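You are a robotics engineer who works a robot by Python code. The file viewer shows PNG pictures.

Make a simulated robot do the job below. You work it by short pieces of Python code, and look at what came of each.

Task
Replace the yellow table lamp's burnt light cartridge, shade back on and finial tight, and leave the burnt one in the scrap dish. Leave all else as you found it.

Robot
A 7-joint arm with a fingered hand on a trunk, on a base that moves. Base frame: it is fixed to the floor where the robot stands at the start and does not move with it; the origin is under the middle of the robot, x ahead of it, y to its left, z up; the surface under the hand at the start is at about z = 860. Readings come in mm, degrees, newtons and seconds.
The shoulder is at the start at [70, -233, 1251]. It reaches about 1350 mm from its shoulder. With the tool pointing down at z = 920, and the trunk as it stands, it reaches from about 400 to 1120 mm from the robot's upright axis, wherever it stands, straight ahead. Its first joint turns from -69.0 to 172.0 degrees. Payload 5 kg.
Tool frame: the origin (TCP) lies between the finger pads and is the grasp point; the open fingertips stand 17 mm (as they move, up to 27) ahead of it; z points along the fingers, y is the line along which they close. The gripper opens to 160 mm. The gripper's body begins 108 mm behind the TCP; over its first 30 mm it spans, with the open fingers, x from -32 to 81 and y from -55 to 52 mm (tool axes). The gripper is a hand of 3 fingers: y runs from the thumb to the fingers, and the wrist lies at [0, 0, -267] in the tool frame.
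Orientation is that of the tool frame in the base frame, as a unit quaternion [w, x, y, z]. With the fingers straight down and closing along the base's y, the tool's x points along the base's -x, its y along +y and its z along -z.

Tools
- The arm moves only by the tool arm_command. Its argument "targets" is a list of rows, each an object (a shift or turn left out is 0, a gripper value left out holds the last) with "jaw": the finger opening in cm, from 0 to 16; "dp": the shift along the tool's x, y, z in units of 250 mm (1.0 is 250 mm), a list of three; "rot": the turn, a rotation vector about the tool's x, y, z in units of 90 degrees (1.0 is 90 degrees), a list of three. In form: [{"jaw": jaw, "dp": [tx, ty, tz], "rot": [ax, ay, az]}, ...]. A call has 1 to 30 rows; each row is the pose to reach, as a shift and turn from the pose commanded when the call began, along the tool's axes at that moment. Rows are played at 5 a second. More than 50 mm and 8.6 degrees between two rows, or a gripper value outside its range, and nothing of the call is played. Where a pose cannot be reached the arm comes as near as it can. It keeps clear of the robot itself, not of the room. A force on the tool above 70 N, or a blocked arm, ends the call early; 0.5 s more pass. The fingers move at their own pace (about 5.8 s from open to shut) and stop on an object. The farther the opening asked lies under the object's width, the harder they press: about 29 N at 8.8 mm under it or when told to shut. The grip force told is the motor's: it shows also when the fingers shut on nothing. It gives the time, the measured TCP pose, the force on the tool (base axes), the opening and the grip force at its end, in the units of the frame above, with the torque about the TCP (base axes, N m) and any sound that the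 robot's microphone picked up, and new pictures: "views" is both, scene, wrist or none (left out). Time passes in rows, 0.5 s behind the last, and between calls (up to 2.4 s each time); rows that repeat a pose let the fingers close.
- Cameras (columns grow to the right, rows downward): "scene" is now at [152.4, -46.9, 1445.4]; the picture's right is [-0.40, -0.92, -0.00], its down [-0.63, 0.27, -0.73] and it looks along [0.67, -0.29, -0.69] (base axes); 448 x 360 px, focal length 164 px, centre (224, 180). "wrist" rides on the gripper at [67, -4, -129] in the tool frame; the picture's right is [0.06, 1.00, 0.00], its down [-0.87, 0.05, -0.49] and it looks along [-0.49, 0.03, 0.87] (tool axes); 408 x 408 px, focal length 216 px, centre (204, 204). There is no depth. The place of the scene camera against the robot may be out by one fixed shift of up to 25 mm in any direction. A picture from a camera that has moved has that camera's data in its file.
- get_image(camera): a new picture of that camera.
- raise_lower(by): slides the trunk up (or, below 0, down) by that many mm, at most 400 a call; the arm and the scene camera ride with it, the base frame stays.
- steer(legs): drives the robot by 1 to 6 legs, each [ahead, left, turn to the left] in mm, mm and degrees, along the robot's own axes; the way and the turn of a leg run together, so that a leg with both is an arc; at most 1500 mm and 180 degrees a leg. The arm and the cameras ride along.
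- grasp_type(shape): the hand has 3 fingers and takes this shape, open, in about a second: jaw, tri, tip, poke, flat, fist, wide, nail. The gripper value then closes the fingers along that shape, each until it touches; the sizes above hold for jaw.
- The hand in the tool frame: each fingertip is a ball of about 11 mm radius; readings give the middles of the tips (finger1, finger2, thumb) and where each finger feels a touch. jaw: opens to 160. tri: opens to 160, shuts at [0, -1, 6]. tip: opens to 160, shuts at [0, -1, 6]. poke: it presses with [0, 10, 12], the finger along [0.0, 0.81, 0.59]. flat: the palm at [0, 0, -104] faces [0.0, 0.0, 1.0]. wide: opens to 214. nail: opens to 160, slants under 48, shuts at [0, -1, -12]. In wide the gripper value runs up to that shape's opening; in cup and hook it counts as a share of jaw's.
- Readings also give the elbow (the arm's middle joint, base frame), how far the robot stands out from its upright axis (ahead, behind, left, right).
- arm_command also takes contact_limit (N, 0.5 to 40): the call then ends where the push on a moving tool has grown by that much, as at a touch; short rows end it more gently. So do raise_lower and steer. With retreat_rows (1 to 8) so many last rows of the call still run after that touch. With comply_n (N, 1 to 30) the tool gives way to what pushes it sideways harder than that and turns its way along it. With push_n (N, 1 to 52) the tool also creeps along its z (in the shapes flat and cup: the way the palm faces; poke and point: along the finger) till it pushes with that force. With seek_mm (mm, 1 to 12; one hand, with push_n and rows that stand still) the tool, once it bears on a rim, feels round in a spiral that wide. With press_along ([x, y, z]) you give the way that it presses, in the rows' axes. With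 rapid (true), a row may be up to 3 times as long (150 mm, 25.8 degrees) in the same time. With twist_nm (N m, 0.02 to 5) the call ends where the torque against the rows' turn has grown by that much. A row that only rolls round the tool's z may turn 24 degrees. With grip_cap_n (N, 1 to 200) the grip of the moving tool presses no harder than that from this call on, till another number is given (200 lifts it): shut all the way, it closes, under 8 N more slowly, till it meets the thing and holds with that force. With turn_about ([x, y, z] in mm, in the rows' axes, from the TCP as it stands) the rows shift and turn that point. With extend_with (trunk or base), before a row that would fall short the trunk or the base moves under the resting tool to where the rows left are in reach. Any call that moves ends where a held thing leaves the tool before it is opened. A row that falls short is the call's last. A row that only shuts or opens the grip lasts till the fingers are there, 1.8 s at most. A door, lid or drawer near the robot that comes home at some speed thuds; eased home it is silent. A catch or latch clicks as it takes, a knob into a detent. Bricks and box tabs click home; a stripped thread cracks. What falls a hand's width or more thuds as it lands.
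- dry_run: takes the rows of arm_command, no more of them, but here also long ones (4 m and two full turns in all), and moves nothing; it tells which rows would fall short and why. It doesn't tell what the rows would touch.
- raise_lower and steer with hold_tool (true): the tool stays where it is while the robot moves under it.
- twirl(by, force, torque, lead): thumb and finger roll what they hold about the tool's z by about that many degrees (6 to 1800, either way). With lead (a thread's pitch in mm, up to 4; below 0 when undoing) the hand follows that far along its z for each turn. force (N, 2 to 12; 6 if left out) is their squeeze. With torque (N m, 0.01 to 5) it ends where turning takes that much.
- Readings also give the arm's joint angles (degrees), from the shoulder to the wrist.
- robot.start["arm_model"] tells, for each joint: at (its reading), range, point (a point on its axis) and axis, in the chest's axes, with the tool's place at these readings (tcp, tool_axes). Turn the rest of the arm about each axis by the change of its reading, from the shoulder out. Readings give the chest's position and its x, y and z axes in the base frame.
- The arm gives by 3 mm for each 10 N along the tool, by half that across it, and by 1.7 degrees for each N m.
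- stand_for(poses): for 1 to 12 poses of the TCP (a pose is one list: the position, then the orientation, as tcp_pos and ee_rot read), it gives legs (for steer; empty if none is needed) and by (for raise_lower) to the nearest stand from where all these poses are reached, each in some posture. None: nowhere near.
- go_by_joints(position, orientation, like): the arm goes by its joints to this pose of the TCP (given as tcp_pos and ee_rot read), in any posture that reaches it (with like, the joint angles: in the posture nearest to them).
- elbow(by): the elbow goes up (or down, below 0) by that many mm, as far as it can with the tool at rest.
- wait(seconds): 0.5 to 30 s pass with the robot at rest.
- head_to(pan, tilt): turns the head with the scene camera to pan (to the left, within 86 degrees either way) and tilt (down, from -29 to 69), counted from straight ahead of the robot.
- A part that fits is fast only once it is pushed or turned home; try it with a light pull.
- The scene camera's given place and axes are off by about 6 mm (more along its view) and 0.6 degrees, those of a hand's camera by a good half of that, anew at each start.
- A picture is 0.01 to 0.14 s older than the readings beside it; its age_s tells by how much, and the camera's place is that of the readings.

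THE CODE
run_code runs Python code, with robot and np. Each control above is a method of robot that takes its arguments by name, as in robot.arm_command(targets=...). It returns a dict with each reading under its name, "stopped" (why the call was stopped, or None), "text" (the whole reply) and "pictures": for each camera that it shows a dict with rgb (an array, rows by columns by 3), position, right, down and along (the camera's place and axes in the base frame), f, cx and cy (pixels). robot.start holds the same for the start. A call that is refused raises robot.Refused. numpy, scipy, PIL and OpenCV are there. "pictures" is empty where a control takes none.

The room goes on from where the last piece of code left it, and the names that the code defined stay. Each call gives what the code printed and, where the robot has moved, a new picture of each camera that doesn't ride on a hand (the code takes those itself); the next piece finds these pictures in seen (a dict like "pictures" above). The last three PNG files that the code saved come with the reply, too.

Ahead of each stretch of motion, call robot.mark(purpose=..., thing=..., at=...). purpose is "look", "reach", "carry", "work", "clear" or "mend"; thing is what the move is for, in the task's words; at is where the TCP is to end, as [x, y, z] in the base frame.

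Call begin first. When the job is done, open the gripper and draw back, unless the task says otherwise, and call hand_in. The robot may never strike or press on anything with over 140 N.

Request:
begin()

```text
The code runs in /workdir/runs/start0.
clock: 0.0
tcp_pos: [679.8, -141.4, 1248.3]
ee_rot: [0.0, 0.0, 1.0, 0.001]
wrist_force: [0.6, -0.4, 0.0]
wrist_torque: [0.0, -0.03, 0.03]
finger_gap: 159.5
grasp_force: 0.1
shape: jaw
fingertips: [[15.2, 90.2, 7.3], [-14.9, 89.9, 7.0], [0.9, -92.3, 4.7]]
joint angles: [136.8, 31.2, -111.5, 107.0, -83.7, 38.5, 70.4]
elbow: [423.2, -495.3, 1606.8]
trunk travel left (down, up): [-641.0, 299.0]
robot x, y, heading: [0.3, 1.2, -0.0]
stands out: [743.0, 280.0, 280.0, 589.0]
chest position: [5.9, -5.0, 1250.7]
chest axes: [[1.0, 0.0, -0.004], [0.0, 1.0, 0.0034], [0.004, -0.0034, 1.0]]
head pan, tilt: [-23.5, 43.1]
at 0 s; pictures: scene
```

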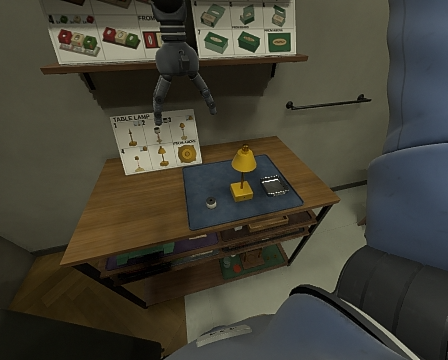

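```python
from PIL import Image
import json
print(robot.start.keys())
print(robot.start['arm_model'])
def show(p,name,box=None,scale=3):
    im=Image.fromarray(p['rgb'])
    if box: im=im.crop(box)
    im=im.resize((int(im.width*scale),int(im.height*scale)),Image.BICUBIC)
    im.save(name)
s=robot.get_image(camera='scene')['pictures']['scene']
w=robot.get_image(camera='wrist')['pictures']['wrist']
print({k:v for k,v in s.items() if k!='rgb'});print({k:v for k,v in w.items() if k!='rgb'})
show(s,'s.png',(100,90,320,250),5)
show(w,'w.png',None,2.5)
```

```text
dict_keys(['stopped', 'text', 'clock', 'tcp_pos', 'ee_rot', 'wrist_force', 'wrist_torque', 'finger_gap', 'grasp_force', 'shape', 'fingertips', 'joint angles', 'elbow', 'trunk travel left (down, up)', 'robot x, y, heading', 'stands out', 'chest position', 'chest axes', 'head pan, tilt', 'pictures', 'arm_model'])
{'at': [136.75, 31.16, -111.46, 107.03, -83.7, 38.49, 70.38], 'range': [[-66.0, 170.0], [-23.0, 147.0], [-147.0, 147.0], [2.0, 144.0], [-84.0, 84.0], [-115.0, 115.0], [-172.0, 172.0]], 'point': [[65.0, -141.0, 1.3], [65.0, -229.0, 1.6], [163.3, -315.8, 107.3], [415.2, -488.4, 357.7], [612.1, -111.0, 344.0], [667.8, -131.1, 270.7], [668.2, -131.4, 215.7]], 'axis': [[0.0, -1.0, 0.0034], [0.7312, -0.0023, -0.6822], [0.5837, -0.5154, 0.6274], [-0.5513, 0.3157, 0.7723], [0.7327, -0.2594, 0.6291], [0.336, 0.9419, -0.003], [0.0071, -0.0057, -1.0]], 'slides': [False, False, False, False, False, False, False], 'tcp': [669.7, -132.6, 4.0], 'tool_axes': [[-1.0, 0.0002, -0.0071], [0.0002, 1.0, -0.0057], [0.0071, -0.0057, -1.0]]}
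{'position': array([ 152.4,  -46.9, 1445.4]), 'right': array([-0.3986, -0.9171, -0.0015]), 'down': array([-0.6297,  0.2749, -0.7266]), 'along': array([ 0.6668, -0.2887, -0.6871]), 'f': 164.5, 'cx': 224.0, 'cy': 180.0, 'age_s': 0.041}
{'position': array([ 613.5, -145.9, 1377.2]), 'right': array([-6.42e-02,  9.98e-01,  7.00e-04]), 'down': array([0.8693, 0.0556, 0.4911]), 'along': array([ 0.49  ,  0.0322, -0.8711]), 'f': 216.5, 'cx': 204.0, 'cy': 204.0, 'age_s': 0.021}
at 0 s; pictures: s.png, w.png
```

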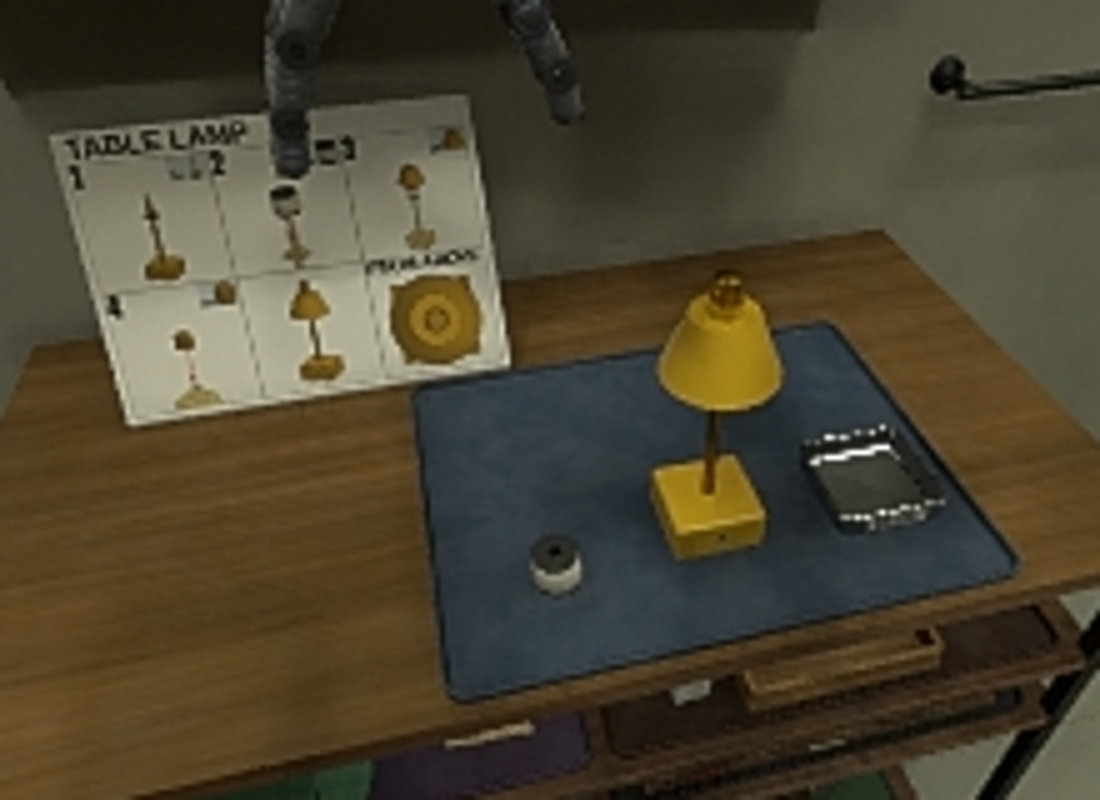

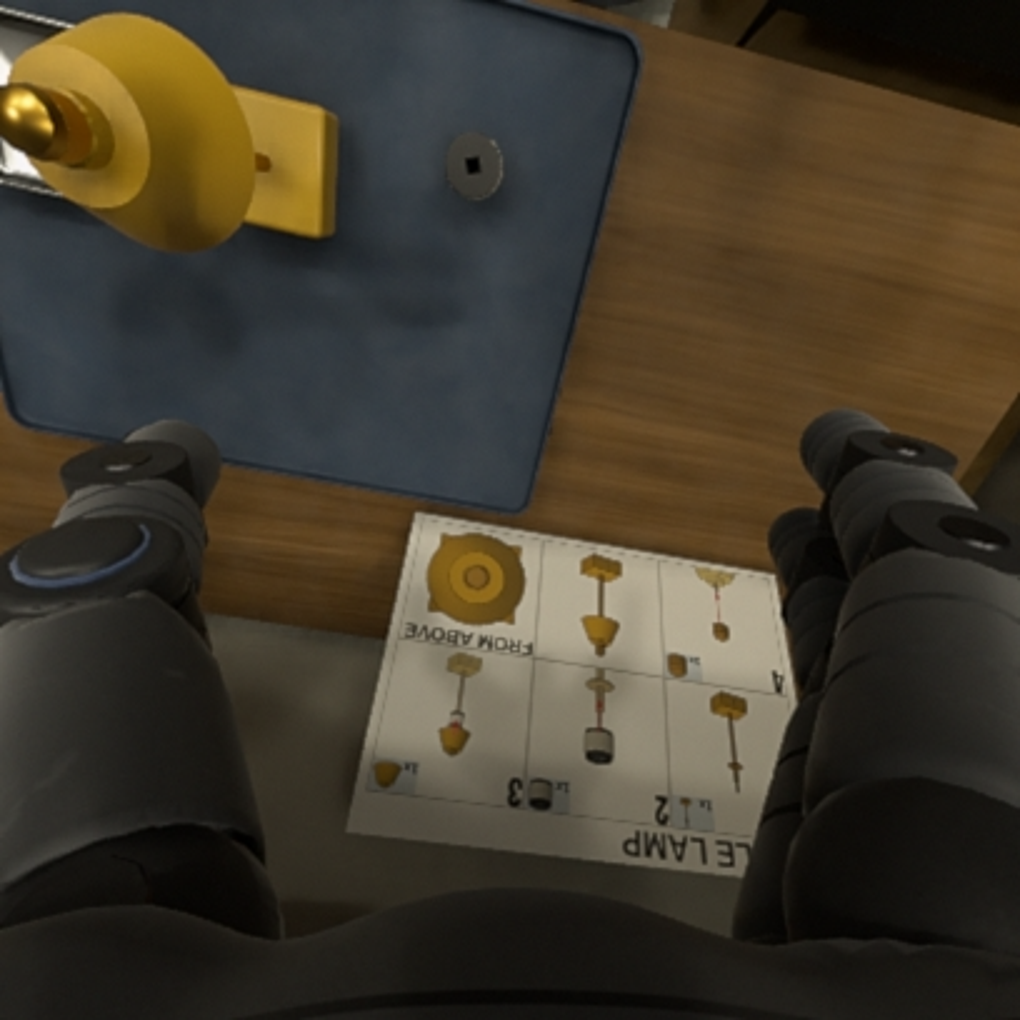

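```python
def grab(cam,n=4):
    ps=[robot.get_image(camera=cam)['pictures'][cam] for i in range(n)]
    p=dict(ps[-1]); p['rgb']=np.mean([q['rgb'].astype(float) for q in ps],0).round().astype(np.uint8)
    return p
s0=grab('scene',6); w0=grab('wrist',6)
im=Image.fromarray(w0['rgb']).crop((130,195,330,360)).rotate(180).resize((1200,990),Image.LANCZOS); im.save('a.png')
show(w0,'b.png',(0,0,220,120),5.5)
show(s0,'c.png',(195,135,300,215),11)
```

```text
at 0 s; pictures: a.png, b.png, c.png
```

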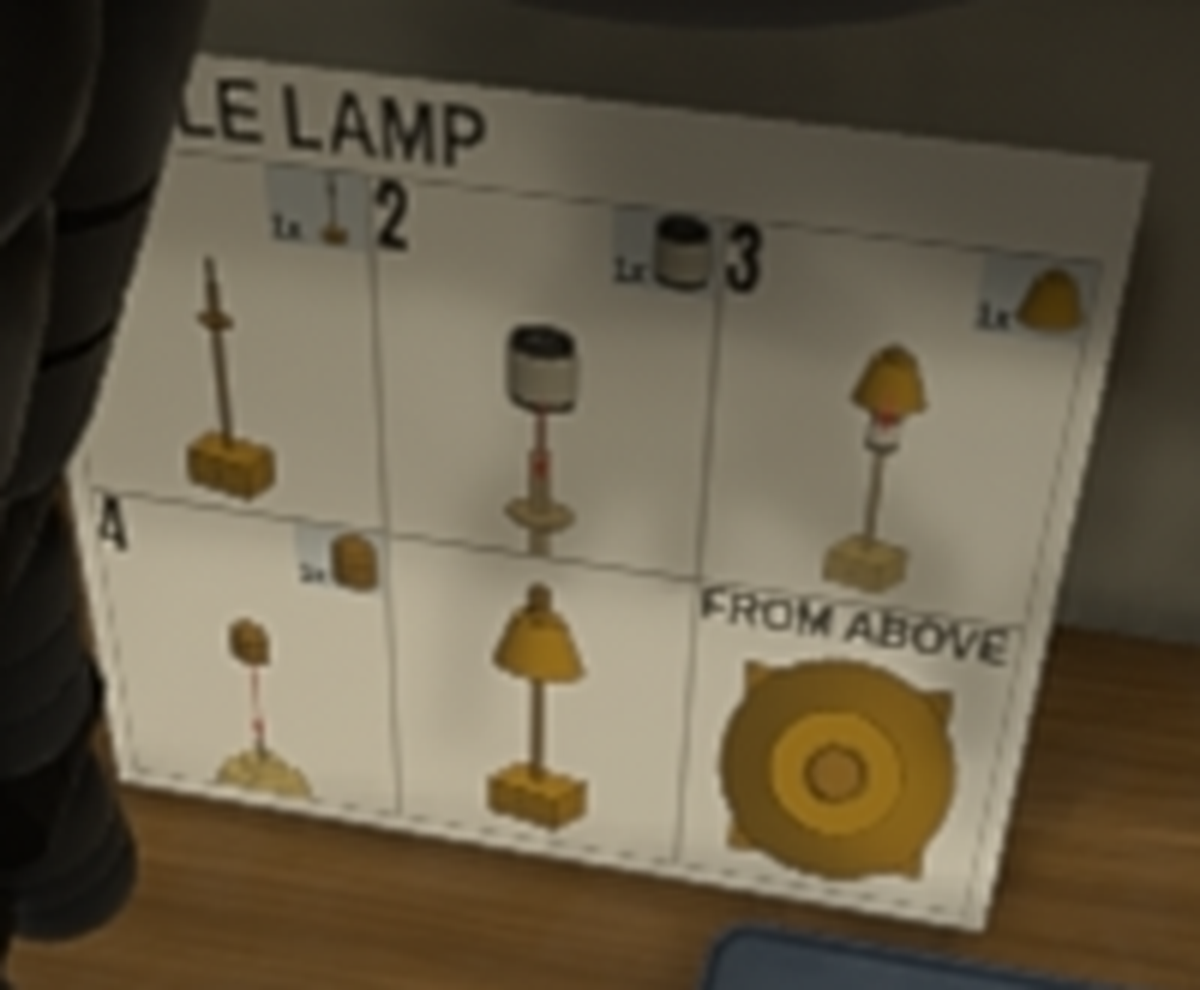

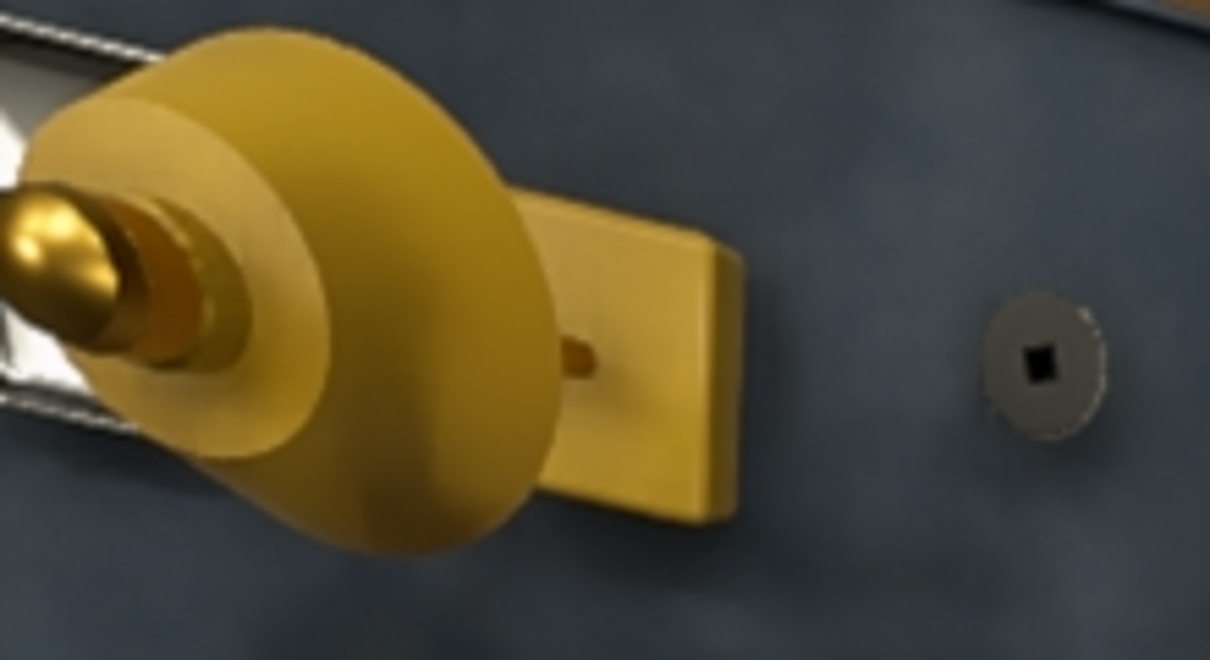

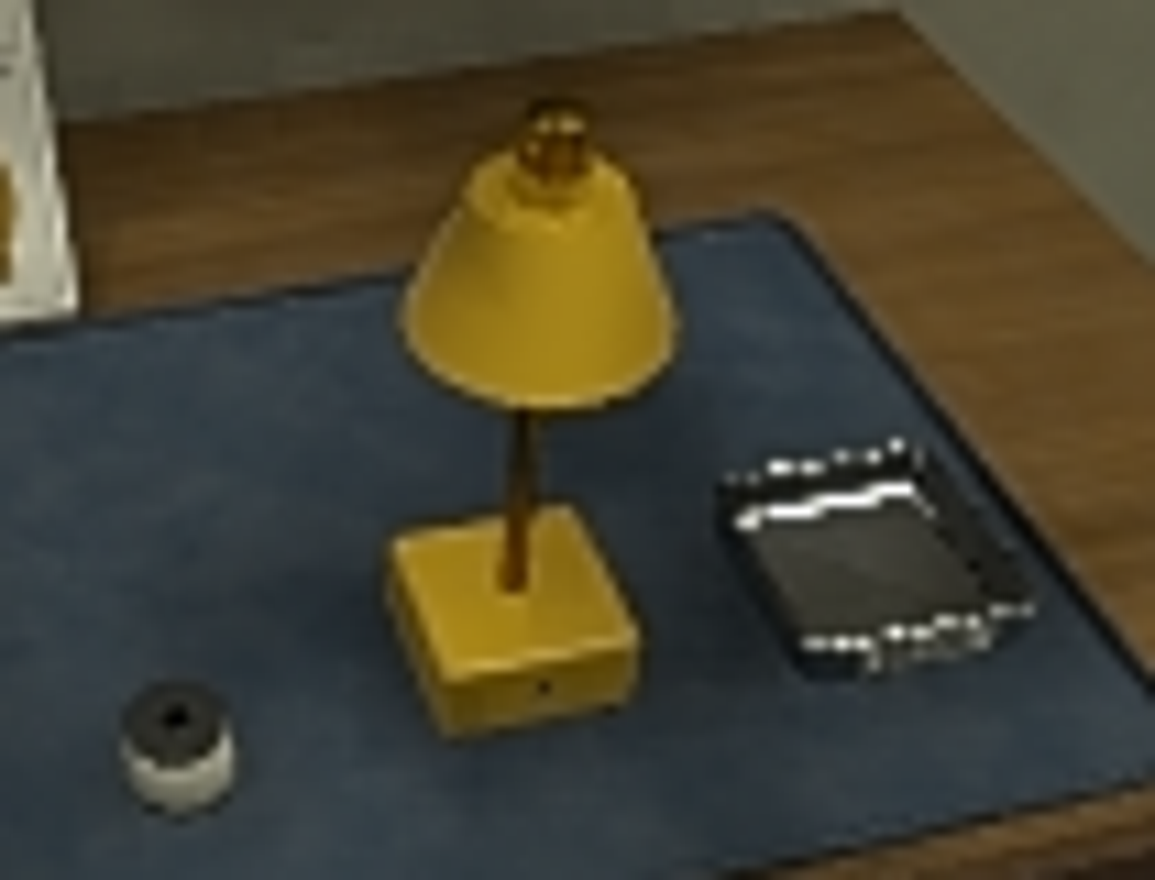

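```python
from scipy.spatial.transform import Rotation as Rot
from scipy.optimize import least_squares
import cv2
np.set_printoptions(precision=2,suppress=True)
def ray(p,u,v):
    d=np.array(p['along'])+np.array(p['right'])*(u-p['cx'])/p['f']+np.array(p['down'])*(v-p['cy'])/p['f']
    return np.array(p['position'],float),d/np.linalg.norm(d)
def proj(p,X):
    X=np.atleast_2d(X)-np.array(p['position'])
    z=X@np.array(p['along'])
    return np.stack([p['cx']+p['f']*(X@np.array(p['right']))/z,p['cy']+p['f']*(X@np.array(p['down']))/z],-1)
def tri(obs):
    A=np.zeros((3,3));b=np.zeros(3)
    for p,u,v in obs:
        o,d=ray(p,u,v);M=np.eye(3)-np.outer(d,d);A+=M;b+=M@o
    X=np.linalg.solve(A,b)
    return X,[round(float(np.linalg.norm(np.cross(X-ray(p,u,v)[0],ray(p,u,v)[1]))),1) for p,u,v in obs]
def onz(p,u,v,z):
    o,d=ray(p,u,v);return o+d*(z-o[2])/d[2]
S=lambda x,y:(s0,195+x/11,135+y/11)
W=lambda x,y:(w0,x/5.5,y/5.5)
for n,a,b in [('cart',(176,717),(1040,364)),('stem',(512,585),(583,358)),('LF',(445,672),(712,238)),('LB',(392,545),(703,522)),('fin',(557,125),(50,265)),('shadetop',(550,187),(175,278)),('LFbot',(452,738),(745,258))]:
    print(n,tri([S(*a),W(*b)]))
print('matLB',tri([(s0,100+413/5,90+390/5),(w0,527/2.5,512/2.5)]))
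print('matLF',tri([(s0,100+450/5,90+702/5),(w0,640/2.5,38/2.5)]))
for n,a in [('dish',(720,485)),('d',(910,442)),('d',(1032,605)),('d',(805,650))]:
    print(n,onz(*S(*a),880))
for a in [(413,390),(450,702),(1020,570),(825,320)]:
    print(onz(s0,100+a[0]/5,90+a[1]/5,862))
```

```text
cart (array([ 589.64, -175.16,  899.01]), [0.2, 0.2])
stem (array([ 598.08, -327.7 ,  901.78]), [0.6, 0.6])
LF (array([ 562.91, -279.34,  906.41]), [0.9, 0.9])
LB (array([ 645.73, -295.14,  894.54]), [0.4, 0.4])
fin (array([ 597.79, -328.76, 1124.36]), [3.4, 3.4])
shadetop (array([ 596.61, -326.23, 1099.87]), [1.5, 1.5])
LFbot (array([ 562.84, -282.75,  862.83]), [1.0, 1.0])
matLB (array([ 901.59, -113.46,  863.72]), [5.4, 5.4])
matLF (array([503.31, -57.58, 871.08]), [1.3, 1.3])
dish [ 633.85 -455.14  880.  ]
d [ 623.4  -552.88  880.  ]
d [ 516.63 -536.2   880.  ]
d [ 533.84 -432.61  880.  ]
[ 900.89 -118.66  862.  ]
[509.25 -56.47 862.  ]
[ 432.46 -557.37  862.  ]
[ 831.92 -618.17  862.  ]
at 0 s; pictures: none, as the robot has not moved
```

```python
from PIL import ImageDraw
def circ(c,r,n=90):
    t=np.linspace(0,2*np.pi,n);return np.array(c)+r*np.stack([np.cos(t),np.sin(t),0*t],-1)
def over(p,name,box,scale,curves,gamma=1.0):
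    rgb=(255*(p['rgb']/255.)**gamma).astype(np.uint8)
    im=Image.fromarray(rgb).crop(box);im=im.resize((int(im.width*scale),int(im.height*scale)),Image.BICUBIC)
    d=ImageDraw.Draw(im)
    cols=['red','cyan','lime','magenta','white','blue']
    for i,c in enumerate(curves):
        uv=(proj(p,c)-np.array(box[:2]))*scale
        for q in uv: d.ellipse([q[0]-1,q[1]-1,q[0]+1,q[1]+1],fill=cols[i%6])
    im.save(name);return im
def fitc(obs,x0,fixz=None):
    def res(x):
        z=x[2] if fixz is None else fixz
        return [np.linalg.norm(onz(p,u,v,z)[:2]-x[:2])-x[3] for p,u,v in obs]
    r=least_squares(res,x0);return r.x,np.std(r.fun)
top=[W(*a) for a in [(125,98),(200,118),(280,195),(322,280),(330,350),(305,425),(235,458),(170,445),(100,400),(25,160),(60,112)]]
bot=[W(*a) for a in [(270,26),(350,42),(440,105),(510,190),(555,300),(560,380),(535,485),(480,540),(410,555),(340,542),(210,36)]]
botS=[S(*a) for a in [(402,320),(420,360),(470,395),(540,410),(610,402),(660,370),(679,325)]]
topS=[S(*a) for a in [(468,195),(490,220),(545,232),(600,222),(630,185)]]
print(fitc(top+topS,[597,-327,1100,28]));print(fitc(bot+botS,[597,-327,1030,50]))
for z in (1090,1095,1100,1105): print(z,fitc(top,[597,-327,z,28],z))
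for z in (1020,1025,1030,1035): print(z,fitc(bot,[597,-327,z,28],z))
ct=[W(*a) for a in [(1040,291),(985,345),(1045,441),(1107,370),(1090,312),(995,405)]]
print(fitc(ct,[590,-175,899,20],899))
for a in [(1023,347),(1053,343),(1058,381),(1027,385)]: print(onz(*W(*a),899))
def pose(r): 
    q=r['ee_rot'];return np.array(r['tcp_pos'],float),Rot.from_quat([q[1],q[2],q[3],q[0]])
def Rdown(yaw): return Rot.from_euler('z',yaw,degrees=True)*Rot.from_quat([0,1,0,0])
def wq(R): q=R.as_quat();return [q[3],q[0],q[1],q[2]]
cmdP,cmdR=pose(robot.start)
def row(P,R,jaw=None):
    d={'dp':list(map(float,cmdR.inv().apply(np.array(P)-cmdP)/250)),'rot':list(map(float,(cmdR.inv()*R).as_rotvec(degrees=True)/90))}
    if jaw is not None:d['jaw']=float(jaw)
    return d
for yaw in (0,-10,-30,30):
    print(yaw,robot.dry_run(targets=[row(P,Rdown(yaw)) for P in [(597,-327,1200),(597,-327,1115),(597,-327,1170),(700,-200,1170),(700,-200,880),(700,-200,1170),(597,-327,1170),(597,-327,1060),(597,-327,1170),(577,-495,1150),(577,-495,890),(577,-495,1170),(590,-175,1170),(590,-175,885)]])['text'])
```

```text
(array([ 598.17, -326.85, 1099.54,   28.46]), np.float64(1.539148723197173))
(array([ 597.45, -327.99, 1041.45,   50.27]), np.float64(1.0792401140820653))
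1090 (array([ 597.51, -334.79, 1090.  ,   29.45]), np.float64(0.32397692780315074))
1095 (array([ 597.79, -331.51, 1095.  ,   28.94]), np.float64(0.3183366609455219))
1100 (array([ 598.07, -328.22, -193.88,   28.43]), np.float64(0.3126963940968263))
1105 (array([ 598.35, -324.93, 1105.  ,   27.91]), np.float64(0.30705612724793885))
1020 (array([ 596.38, -341.79, 1020.03,   54.22]), np.float64(0.42849602334302417))
1025 (array([ 596.62, -339.05, 1064.51,   53.46]), np.float64(0.4224980388370041))
1030 (array([ 596.86, -336.3 , 1030.  ,   52.7 ]), np.float64(0.4165000540693706))
1035 (array([ 597.09, -333.56, 1034.47,   51.94]), np.float64(0.4105020694036203))
(array([ 590.45, -172.92,  899.  ,   21.32]), np.float64(0.36797696995011453))
[ 585.21 -180.82  899.  ]
[ 583.43 -170.77  899.  ]
[ 594.19 -168.67  899.  ]
[ 596.03 -179.2   899.  ]
0 would fall short: row 10, 12 (row 10: joint 3, 5 at its end (1 is at the shoulder); short by 10.0 mm and 0.0 degrees; another posture of the arm reaches the last pose; with extend_with the robot looks for a place from which the rows are in reach)
fingertips at the last pose, as now bent (base frame): [[574.0, -84.0, 879.0], [604.0, -84.0, 879.0], [589.0, -266.0, 881.0]]
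-10 would fall short: row 10, 12 (row 10: joint 3, 5 at its end (1 is at the shoulder); short by 10.0 mm and 0.0 degrees; another posture of the arm reaches the last pose; with extend_with the robot looks for a place from which the rows are in reach)
fingertips at the last pose, as now bent (base frame): [[590.0, -83.0, 879.0], [619.0, -88.0, 879.0], [573.0, -265.0, 881.0]]
-30 would fall short: row 10, 12 (row 10: joint 3, 5 at its end (1 is at the shoulder); short by 10.0 mm and 0.0 degrees; another posture of the arm reaches the last pose; with extend_with the robot looks for a place from which the rows are in reach)
fingertips at the last pose, as now bent (base frame): [[621.0, -89.0, 879.0], [647.0, -104.0, 879.0], [543.0, -254.0, 881.0]]
30 would fall short: row 10, 12 (row 10: joint 3, 5 at its end (1 is at the shoulder); short by 10.0 mm and 0.0 degrees; another posture of the arm reaches the last pose; with extend_with the robot looks for a place from which the rows are in reach)
fingertips at the last pose, as now bent (base frame): [[531.0, -104.0, 879.0], [557.0, -89.0, 879.0], [635.0, -254.0, 881.0]]
at 0 s; pictures: scene
```

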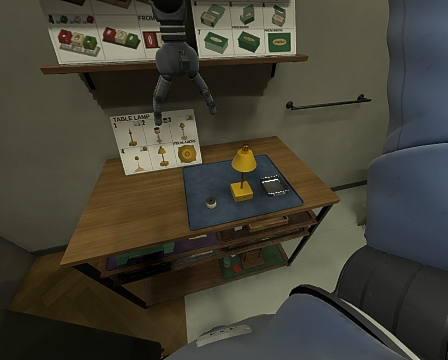

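```python
last=robot.start
def upd(r,pr=True):
    global last,cmdP,cmdR
    last=r;cmdP,cmdR=pose(r)
    if pr: print(r['text'])
    return r
from scipy.spatial.transform import Slerp
def path(wps,R=None,jaw=None,step=35,blend=30,nmin=2):
    # flowing path through waypoints with rounded corners, eased at both ends
    pts=[cmdP.copy()]+[np.array(w,float) for w in wps]
    dense=[pts[0]]
    for i in range(1,len(pts)-1):
        a,b,c=pts[i-1],pts[i],pts[i+1]
        la,lc=np.linalg.norm(a-b),np.linalg.norm(c-b)
        k=min(blend,la/2,lc/2)
        p0=b+(a-b)/la*k;p2=b+(c-b)/lc*k
        for t in np.linspace(0,1,12): dense.append((1-t)**2*p0+2*t*(1-t)*b+t*t*p2)
    dense.append(pts[-1]);dense=np.array(dense)
    s=np.r_[0,np.cumsum(np.linalg.norm(np.diff(dense,axis=0),axis=1)+1e-9)]
    R=cmdR if R is None else R
    ang=np.degrees((cmdR.inv()*R).magnitude())
    n=int(max(nmin,np.ceil(s[-1]/step*1.35),np.ceil(ang/7.5*1.35)))
    n=min(n,30)
    t=(np.arange(n)+.5)/n;v=np.minimum(1,np.minimum(t,1-t)/0.25);f=np.cumsum(v)/v.sum()
    sl=Slerp([0,1],Rot.concatenate([cmdR,R]))
    return [row([np.interp(x*s[-1],s,dense[:,k]) for k in range(3)],sl(min(x,1)),jaw) for x in f]
def go(wps,R=None,jaw=None,step=35,blend=30,nmin=2,hold=0,**kw):
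    rows=path(wps,R,jaw,step,blend,nmin);rows+= [rows[-1]]*hold
    return upd(robot.arm_command(targets=rows[:30],**kw))
robot.mark(purpose='reach',thing='finial',at=[598,-327,1116])
upd(robot.grasp_type(shape='tip'))
go([(597.5,-327,1170)],Rdown(0),jaw=6,step=22)
w1=grab('wrist');w1['r']=last
show(w1,'a.png',None,2.5);show(w1,'b.png',(140,110,270,240),8)
```

```text
clock: 0.9
tcp_pos: [679.7, -141.0, 1248.0]
ee_rot: [0.0, 0.0, 1.0, 0.001]
wrist_force: [-1.4, 0.1, 0.3]
wrist_torque: [-0.01, 0.01, -0.01]
finger_gap: 159.5
grasp_force: 0.0
shape: tip
fingertips: [[15.2, 90.2, 7.3], [-14.9, 89.9, 7.0], [0.9, -92.3, 4.7]]
joint angles: [136.7, 31.2, -111.4, 107.0, -83.7, 38.5, 70.4]
elbow: [423.2, -495.3, 1606.8]
trunk travel left (down, up): [-641.0, 299.0]
robot x, y, heading: [0.3, 1.2, -0.0]
stands out: [743.0, 280.0, 280.0, 589.0]
chest position: [5.9, -5.0, 1250.7]
chest axes: [[1.0, 0.0, -0.004], [0.0, 1.0, 0.0034], [0.004, -0.0034, 1.0]]
head pan, tilt: [-23.5, 43.1]
clock: 4.7
tcp_pos: [595.6, -326.2, 1171.6]
ee_rot: [0.0, 0.0, 1.0, 0.001]
wrist_force: [-0.1, -0.1, 0.7]
wrist_torque: [-0.02, 0.02, -0.03]
finger_gap: 59.4
grasp_force: 0.0
shape: tip
fingertips: [[15.0, 40.1, 5.9], [-15.1, 39.3, 5.9], [0.2, -42.8, 5.1]]
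joint angles: [149.1, 48.8, -130.6, 123.3, -77.6, 33.8, 64.6]
elbow: [291.1, -637.2, 1574.9]
joints allow a turn about the tool's z of: [100.0, -230.0]
trunk travel left (down, up): [-641.0, 299.0]
robot x, y, heading: [0.3, 1.2, -0.0]
stands out: [659.0, 280.0, 280.0, 740.0]
chest position: [4.2, -5.8, 1249.9]
chest axes: [[1.0, 0.0, -0.0031], [0.0, 1.0, 0.0046], [0.0031, -0.0046, 1.0]]
head pan, tilt: [-23.5, 43.1]
at 5 s; pictures: scene, a.png, b.png
```

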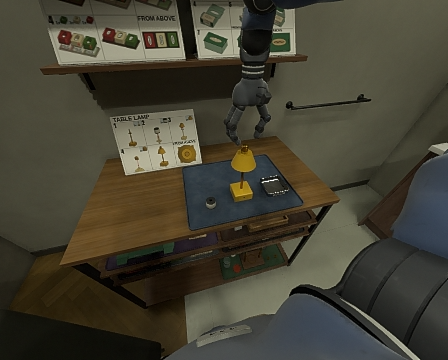

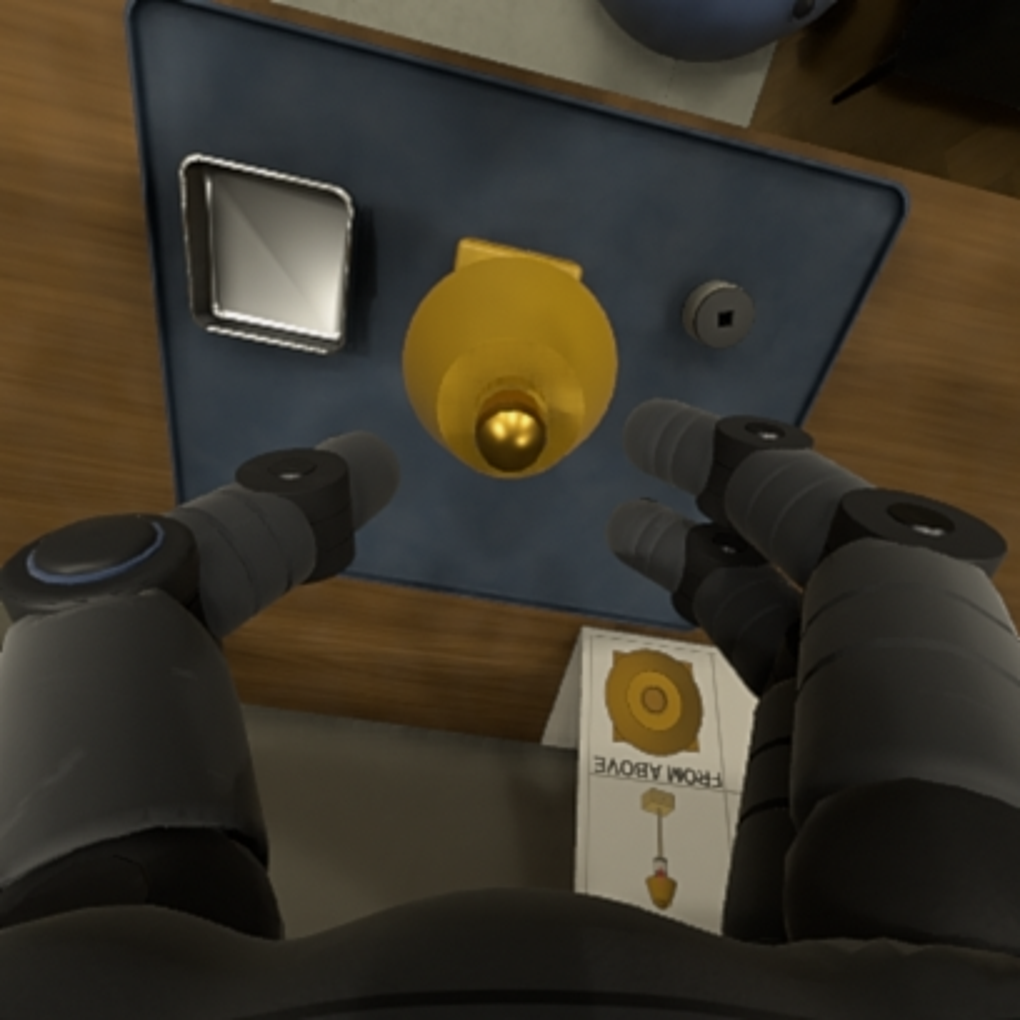

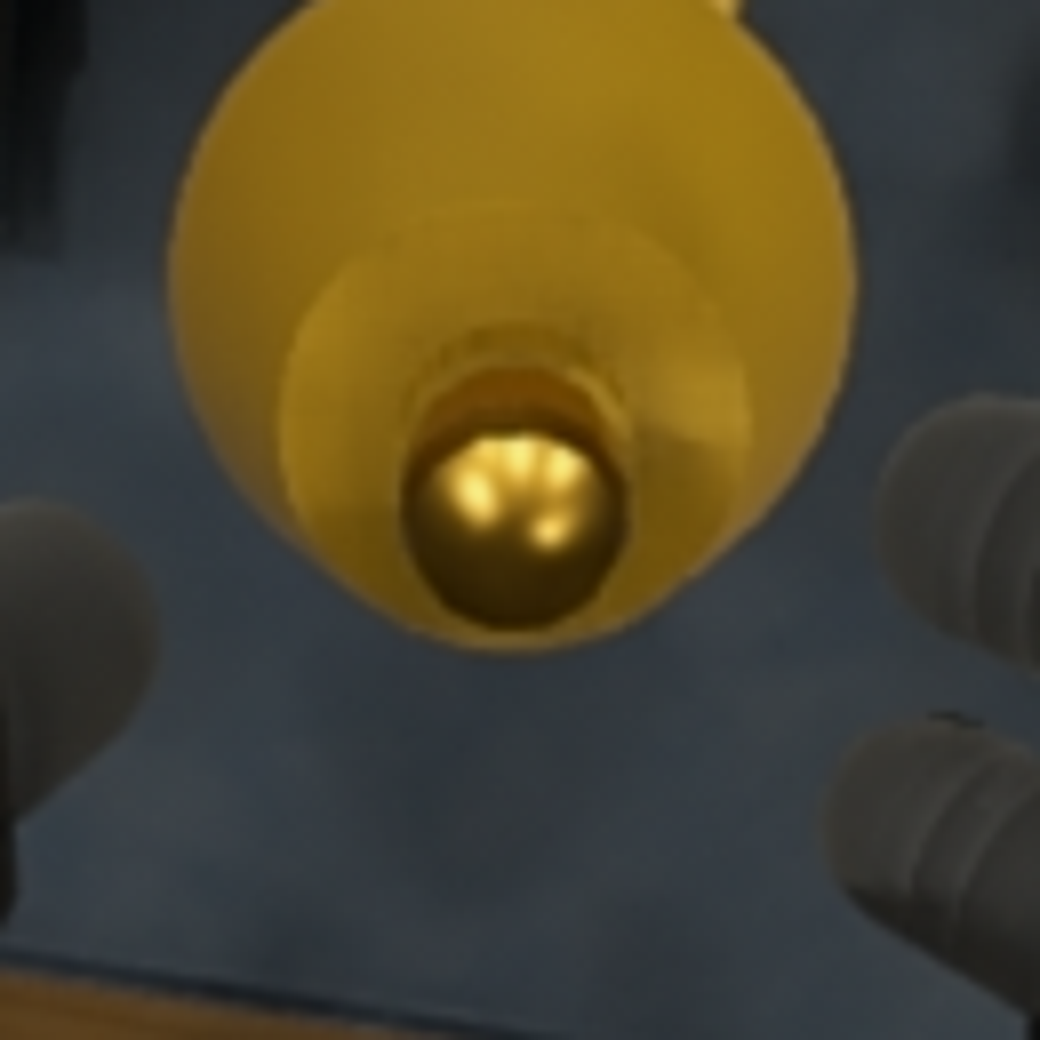

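```python
w0['r']=robot.start
W1=lambda x,y:(w1,140+x/8,110+y/8)
top1=[W1(*a) for a in [(279,430),(295,340),(340,275),(510,200),(680,262),(735,345),(751,430),(735,520),(620,627),(510,651),(400,625),(310,540)]]
bot1=[W1(*a) for a in [(168,280),(185,170),(240,60),(310,2),(745,20),(820,130),(857,280),(840,390),(190,400)]]
print(fitc(top+top1,[597,-327,1100,28]));print(fitc(bot+bot1,[597,-327,1030,50]))
print('cart',tri([W(1040,364),(w1,725.5/2.5,318.5/2.5)]))
print('matLF',tri([(w1,908/2.5,185/2.5),(w0,640/2.5,38/2.5)]))
def sph(p,c,r,n=60):
    o=np.array(p['position']);d=np.array(c)-o;L=np.linalg.norm(d);d/=L
    a=np.cross(d,[1,0.3,0]);a/=np.linalg.norm(a);b=np.cross(d,a);t=np.linspace(0,2*np.pi,n)
    return np.array(c)-d*r*r/L+r*np.sqrt(1-(r/L)**2)*(np.outer(np.cos(t),a)+np.outer(np.sin(t),b))
def tips(r):
    P,R=pose(r);return P+R.apply(np.array(r['fingertips']))
dome=[W1(*a) for a in [(401,510),(420,580),(465,622),(515,632),(570,617),(610,575),(628,510)]]+[W(*a) for a in [(0,195),(45,182),(0,292),(50,335),(100,352)]]
r=least_squares(lambda x:[np.linalg.norm(np.cross(x[:3]-ray(*o)[0],ray(*o)[1]))-x[3] for o in dome],[597,-327,1120,12]);print('dome',r.x,r.fun)
over(w1,'a.png',(110,95,300,250),6,[sph(w1,t,11) for t in tips(w1['r'])]+[sph(w1,r.x[:3],r.x[3])],0.6)
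c=r.x[:2]
over(w0,'b.png',(0,0,110,110),9,[sph(w0,r.x[:3],r.x[3]),circ([*c,1100],14),circ([*c,1107],13)],0.8)
print(w1['position'],w1['along'])
```

```text
(array([ 598.26, -325.5 , 1104.07,   27.95]), np.float64(0.269738241671359))
(array([ 597.73, -325.74, 1049.49,   49.9 ]), np.float64(0.3747112758517303))
cart (array([ 589.66, -174.49,  904.41]), [0.3, 0.3])
matLF (array([501.38, -57.99, 868.11]), [1.1, 1.1])
dome [ 598.26 -325.68 1128.62   11.9 ] [ 0.14  0.07  0.26  0.12  0.08 -0.13  0.13 -0.22  0.06 -0.01 -0.29 -0.22]
[ 529.9 -330.8 1300.8] [ 0.49  0.03 -0.87]
at 5 s; pictures: a.png, b.png
```

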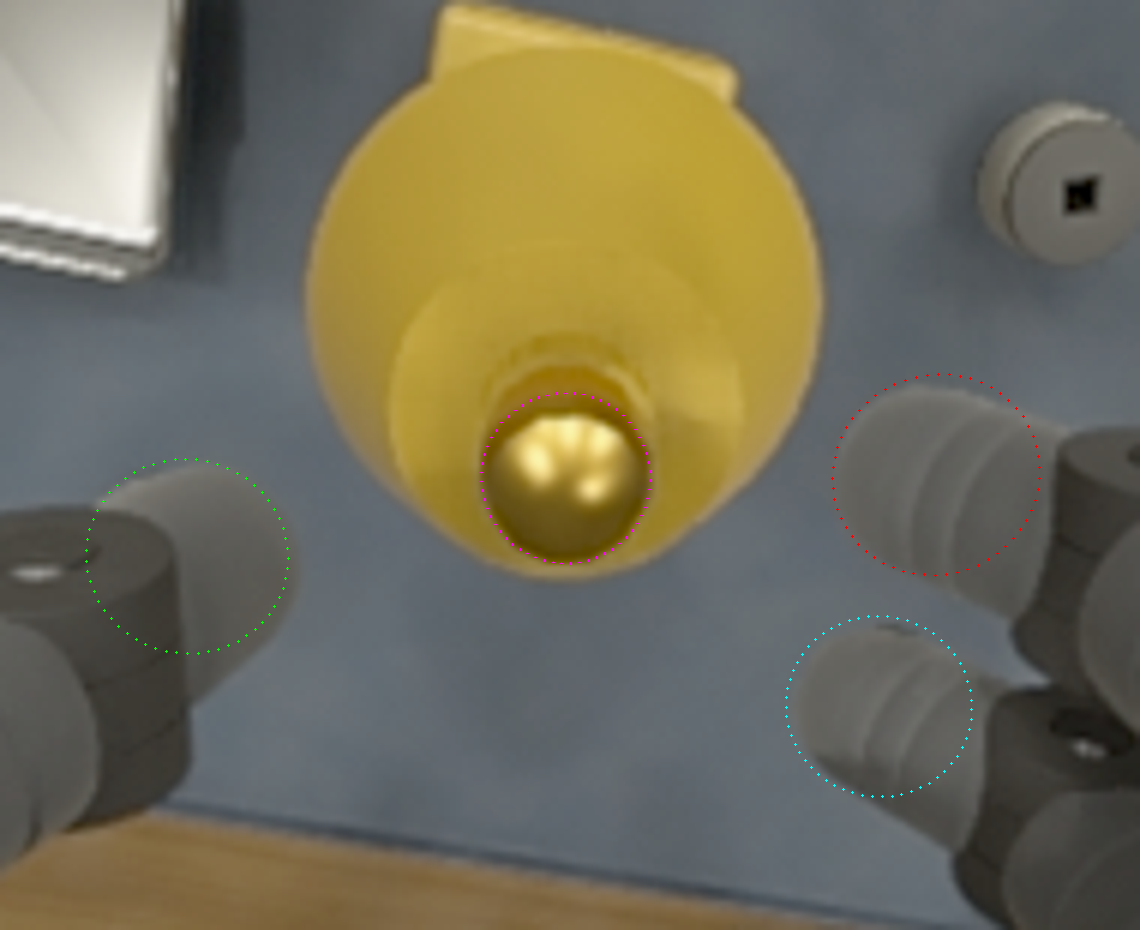

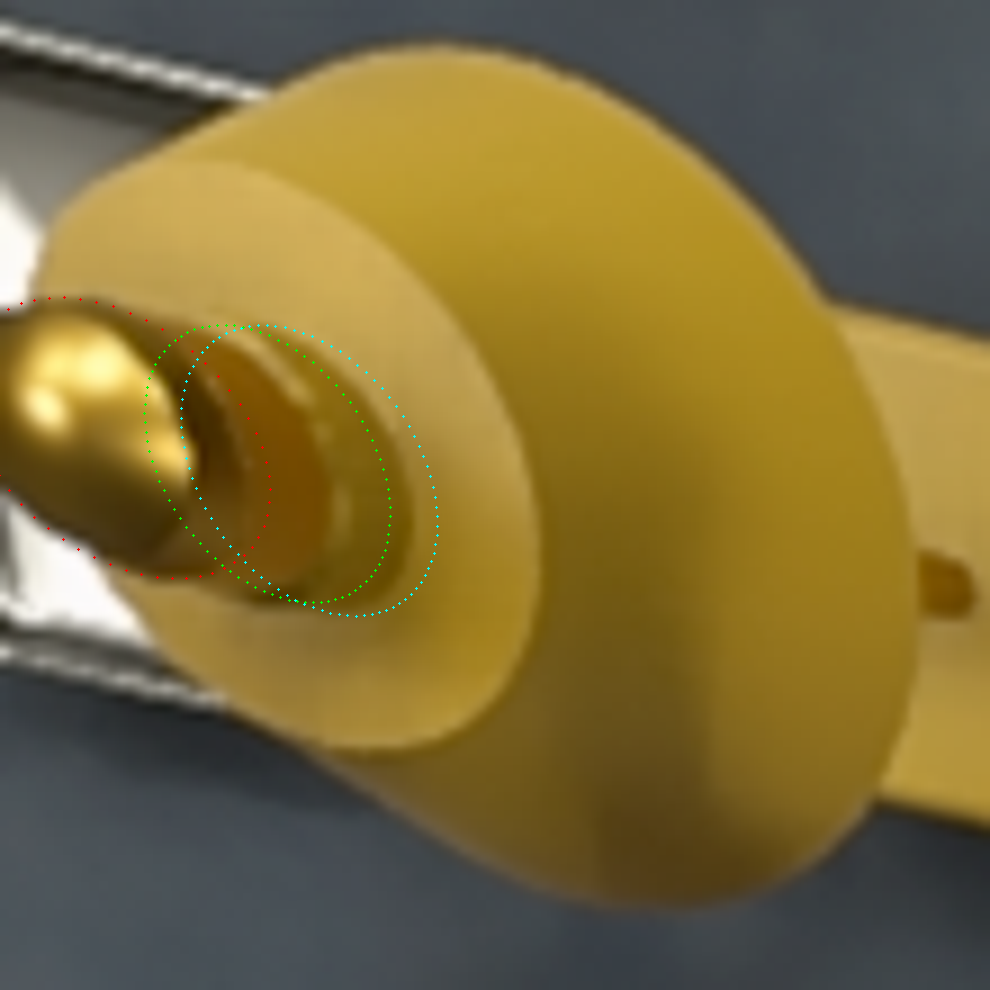

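```python
over(w0,'a.png',(30,155,110,225),12,[sph(w0,t,11) for t in tips(w0['r'])],0.5)
over(w0,'b.png',(295,155,375,245),12,[sph(w0,t,11) for t in tips(w0['r'])],0.5)
s1=grab('scene',6)
over(s1,'c.png',(215,100,285,180),13,[sph(s1,t,11,20) for t in tips(w1['r'])]+[sph(s1,r.x[:3],r.x[3],20),circ([*c,1104],28,40),circ([*c,1049.5],50,60)],0.7)
```

```text
at 5 s; pictures: a.png, b.png, c.png
```

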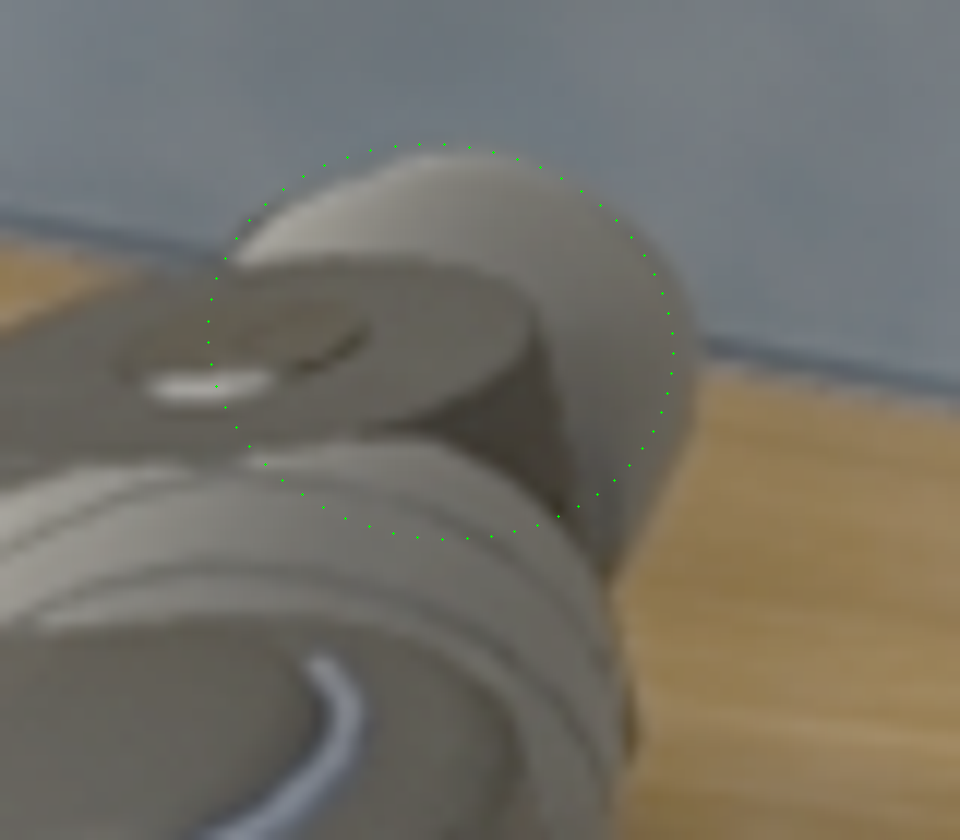

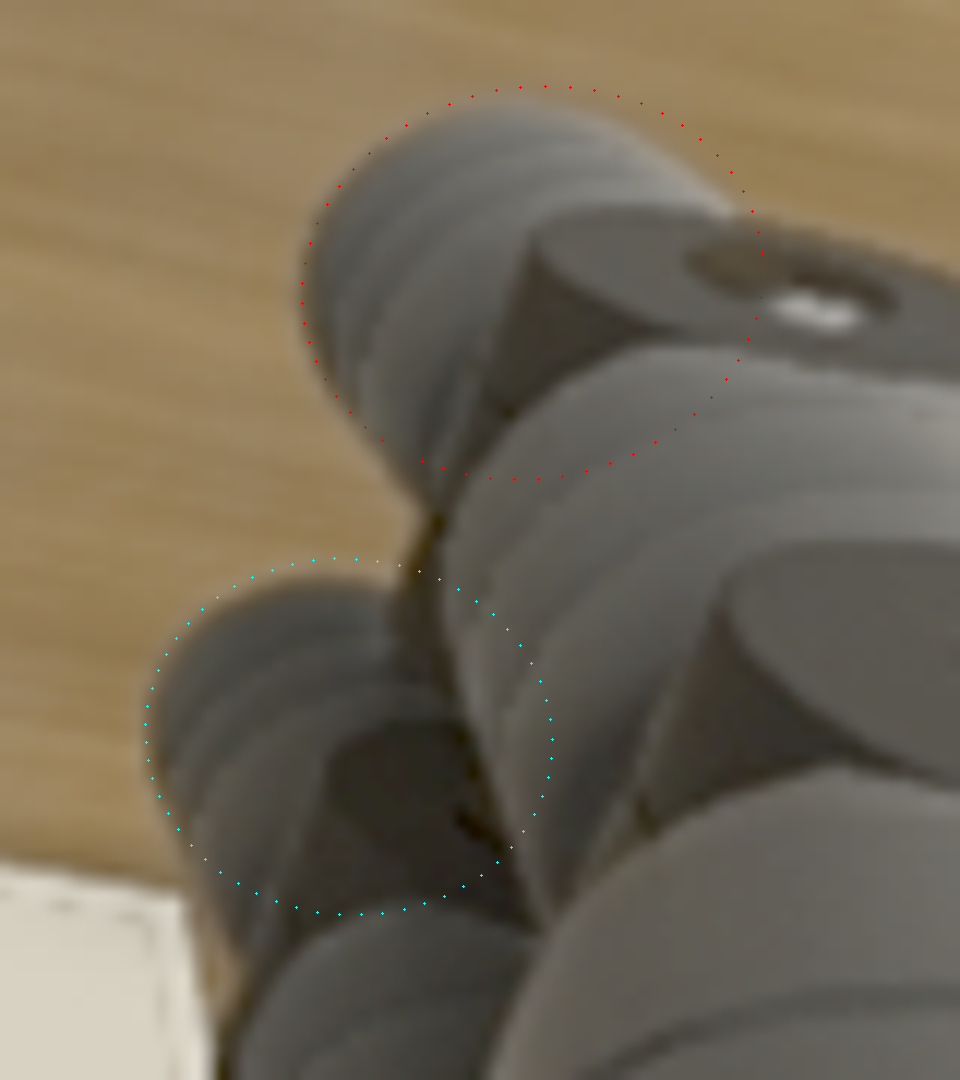

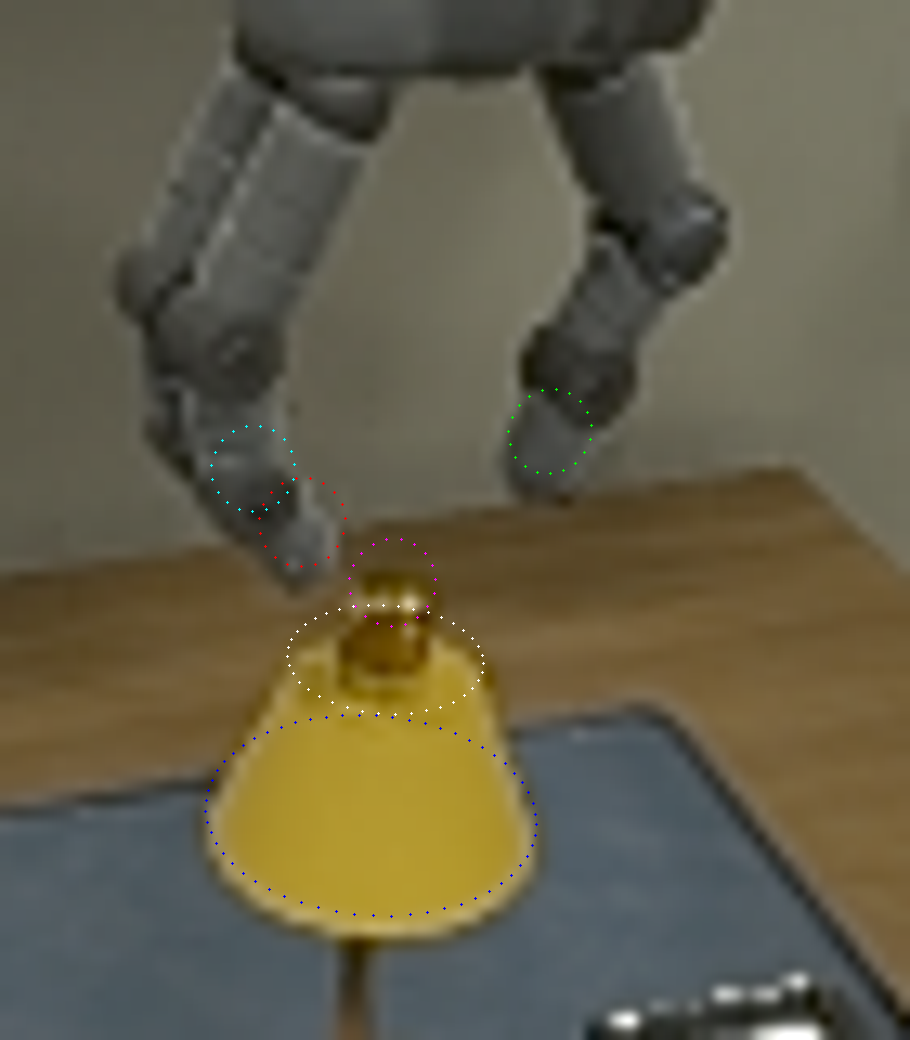

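```python
go([(597.9,-326.6,1128.5)],Rdown(0),jaw=3.4,step=12,contact_limit=5)
def snap(n=3):
    p=grab('wrist',n);p['r']=last;return p
w2=snap()
over(w2,'a.png',(130,120,280,260),7,[sph(w2,t,11,30) for t in tips(w2['r'])]+[sph(w2,r.x[:3],r.x[3],30),circ([*c,1104],28,40)],0.7)
```

```text
clock: 6.8
tcp_pos: [598.1, -325.8, 1129.3]
ee_rot: [-0.001, 0.0, 1.0, 0.001]
wrist_force: [0.1, -0.4, 0.5]
wrist_torque: [-0.03, -0.01, 0.0]
finger_gap: 33.6
grasp_force: 0.1
shape: tip
fingertips: [[15.2, 28.5, 6.8], [-14.0, 28.2, 6.8], [-0.3, -27.9, 4.9]]
joint angles: [145.9, 49.5, -131.5, 124.8, -75.1, 29.9, 66.4]
elbow: [304.8, -642.2, 1558.7]
joints allow a turn about the tool's z of: [100.0, -240.0]
trunk travel left (down, up): [-641.0, 299.0]
robot x, y, heading: [0.3, 1.2, -0.0]
stands out: [661.0, 280.0, 280.0, 745.0]
chest position: [3.1, -5.9, 1250.7]
chest axes: [[1.0, 0.0, -0.0034], [0.0, 1.0, 0.0047], [0.0034, -0.0047, 1.0]]
head pan, tilt: [-23.5, 43.1]
at 7 s; pictures: scene, a.png
```

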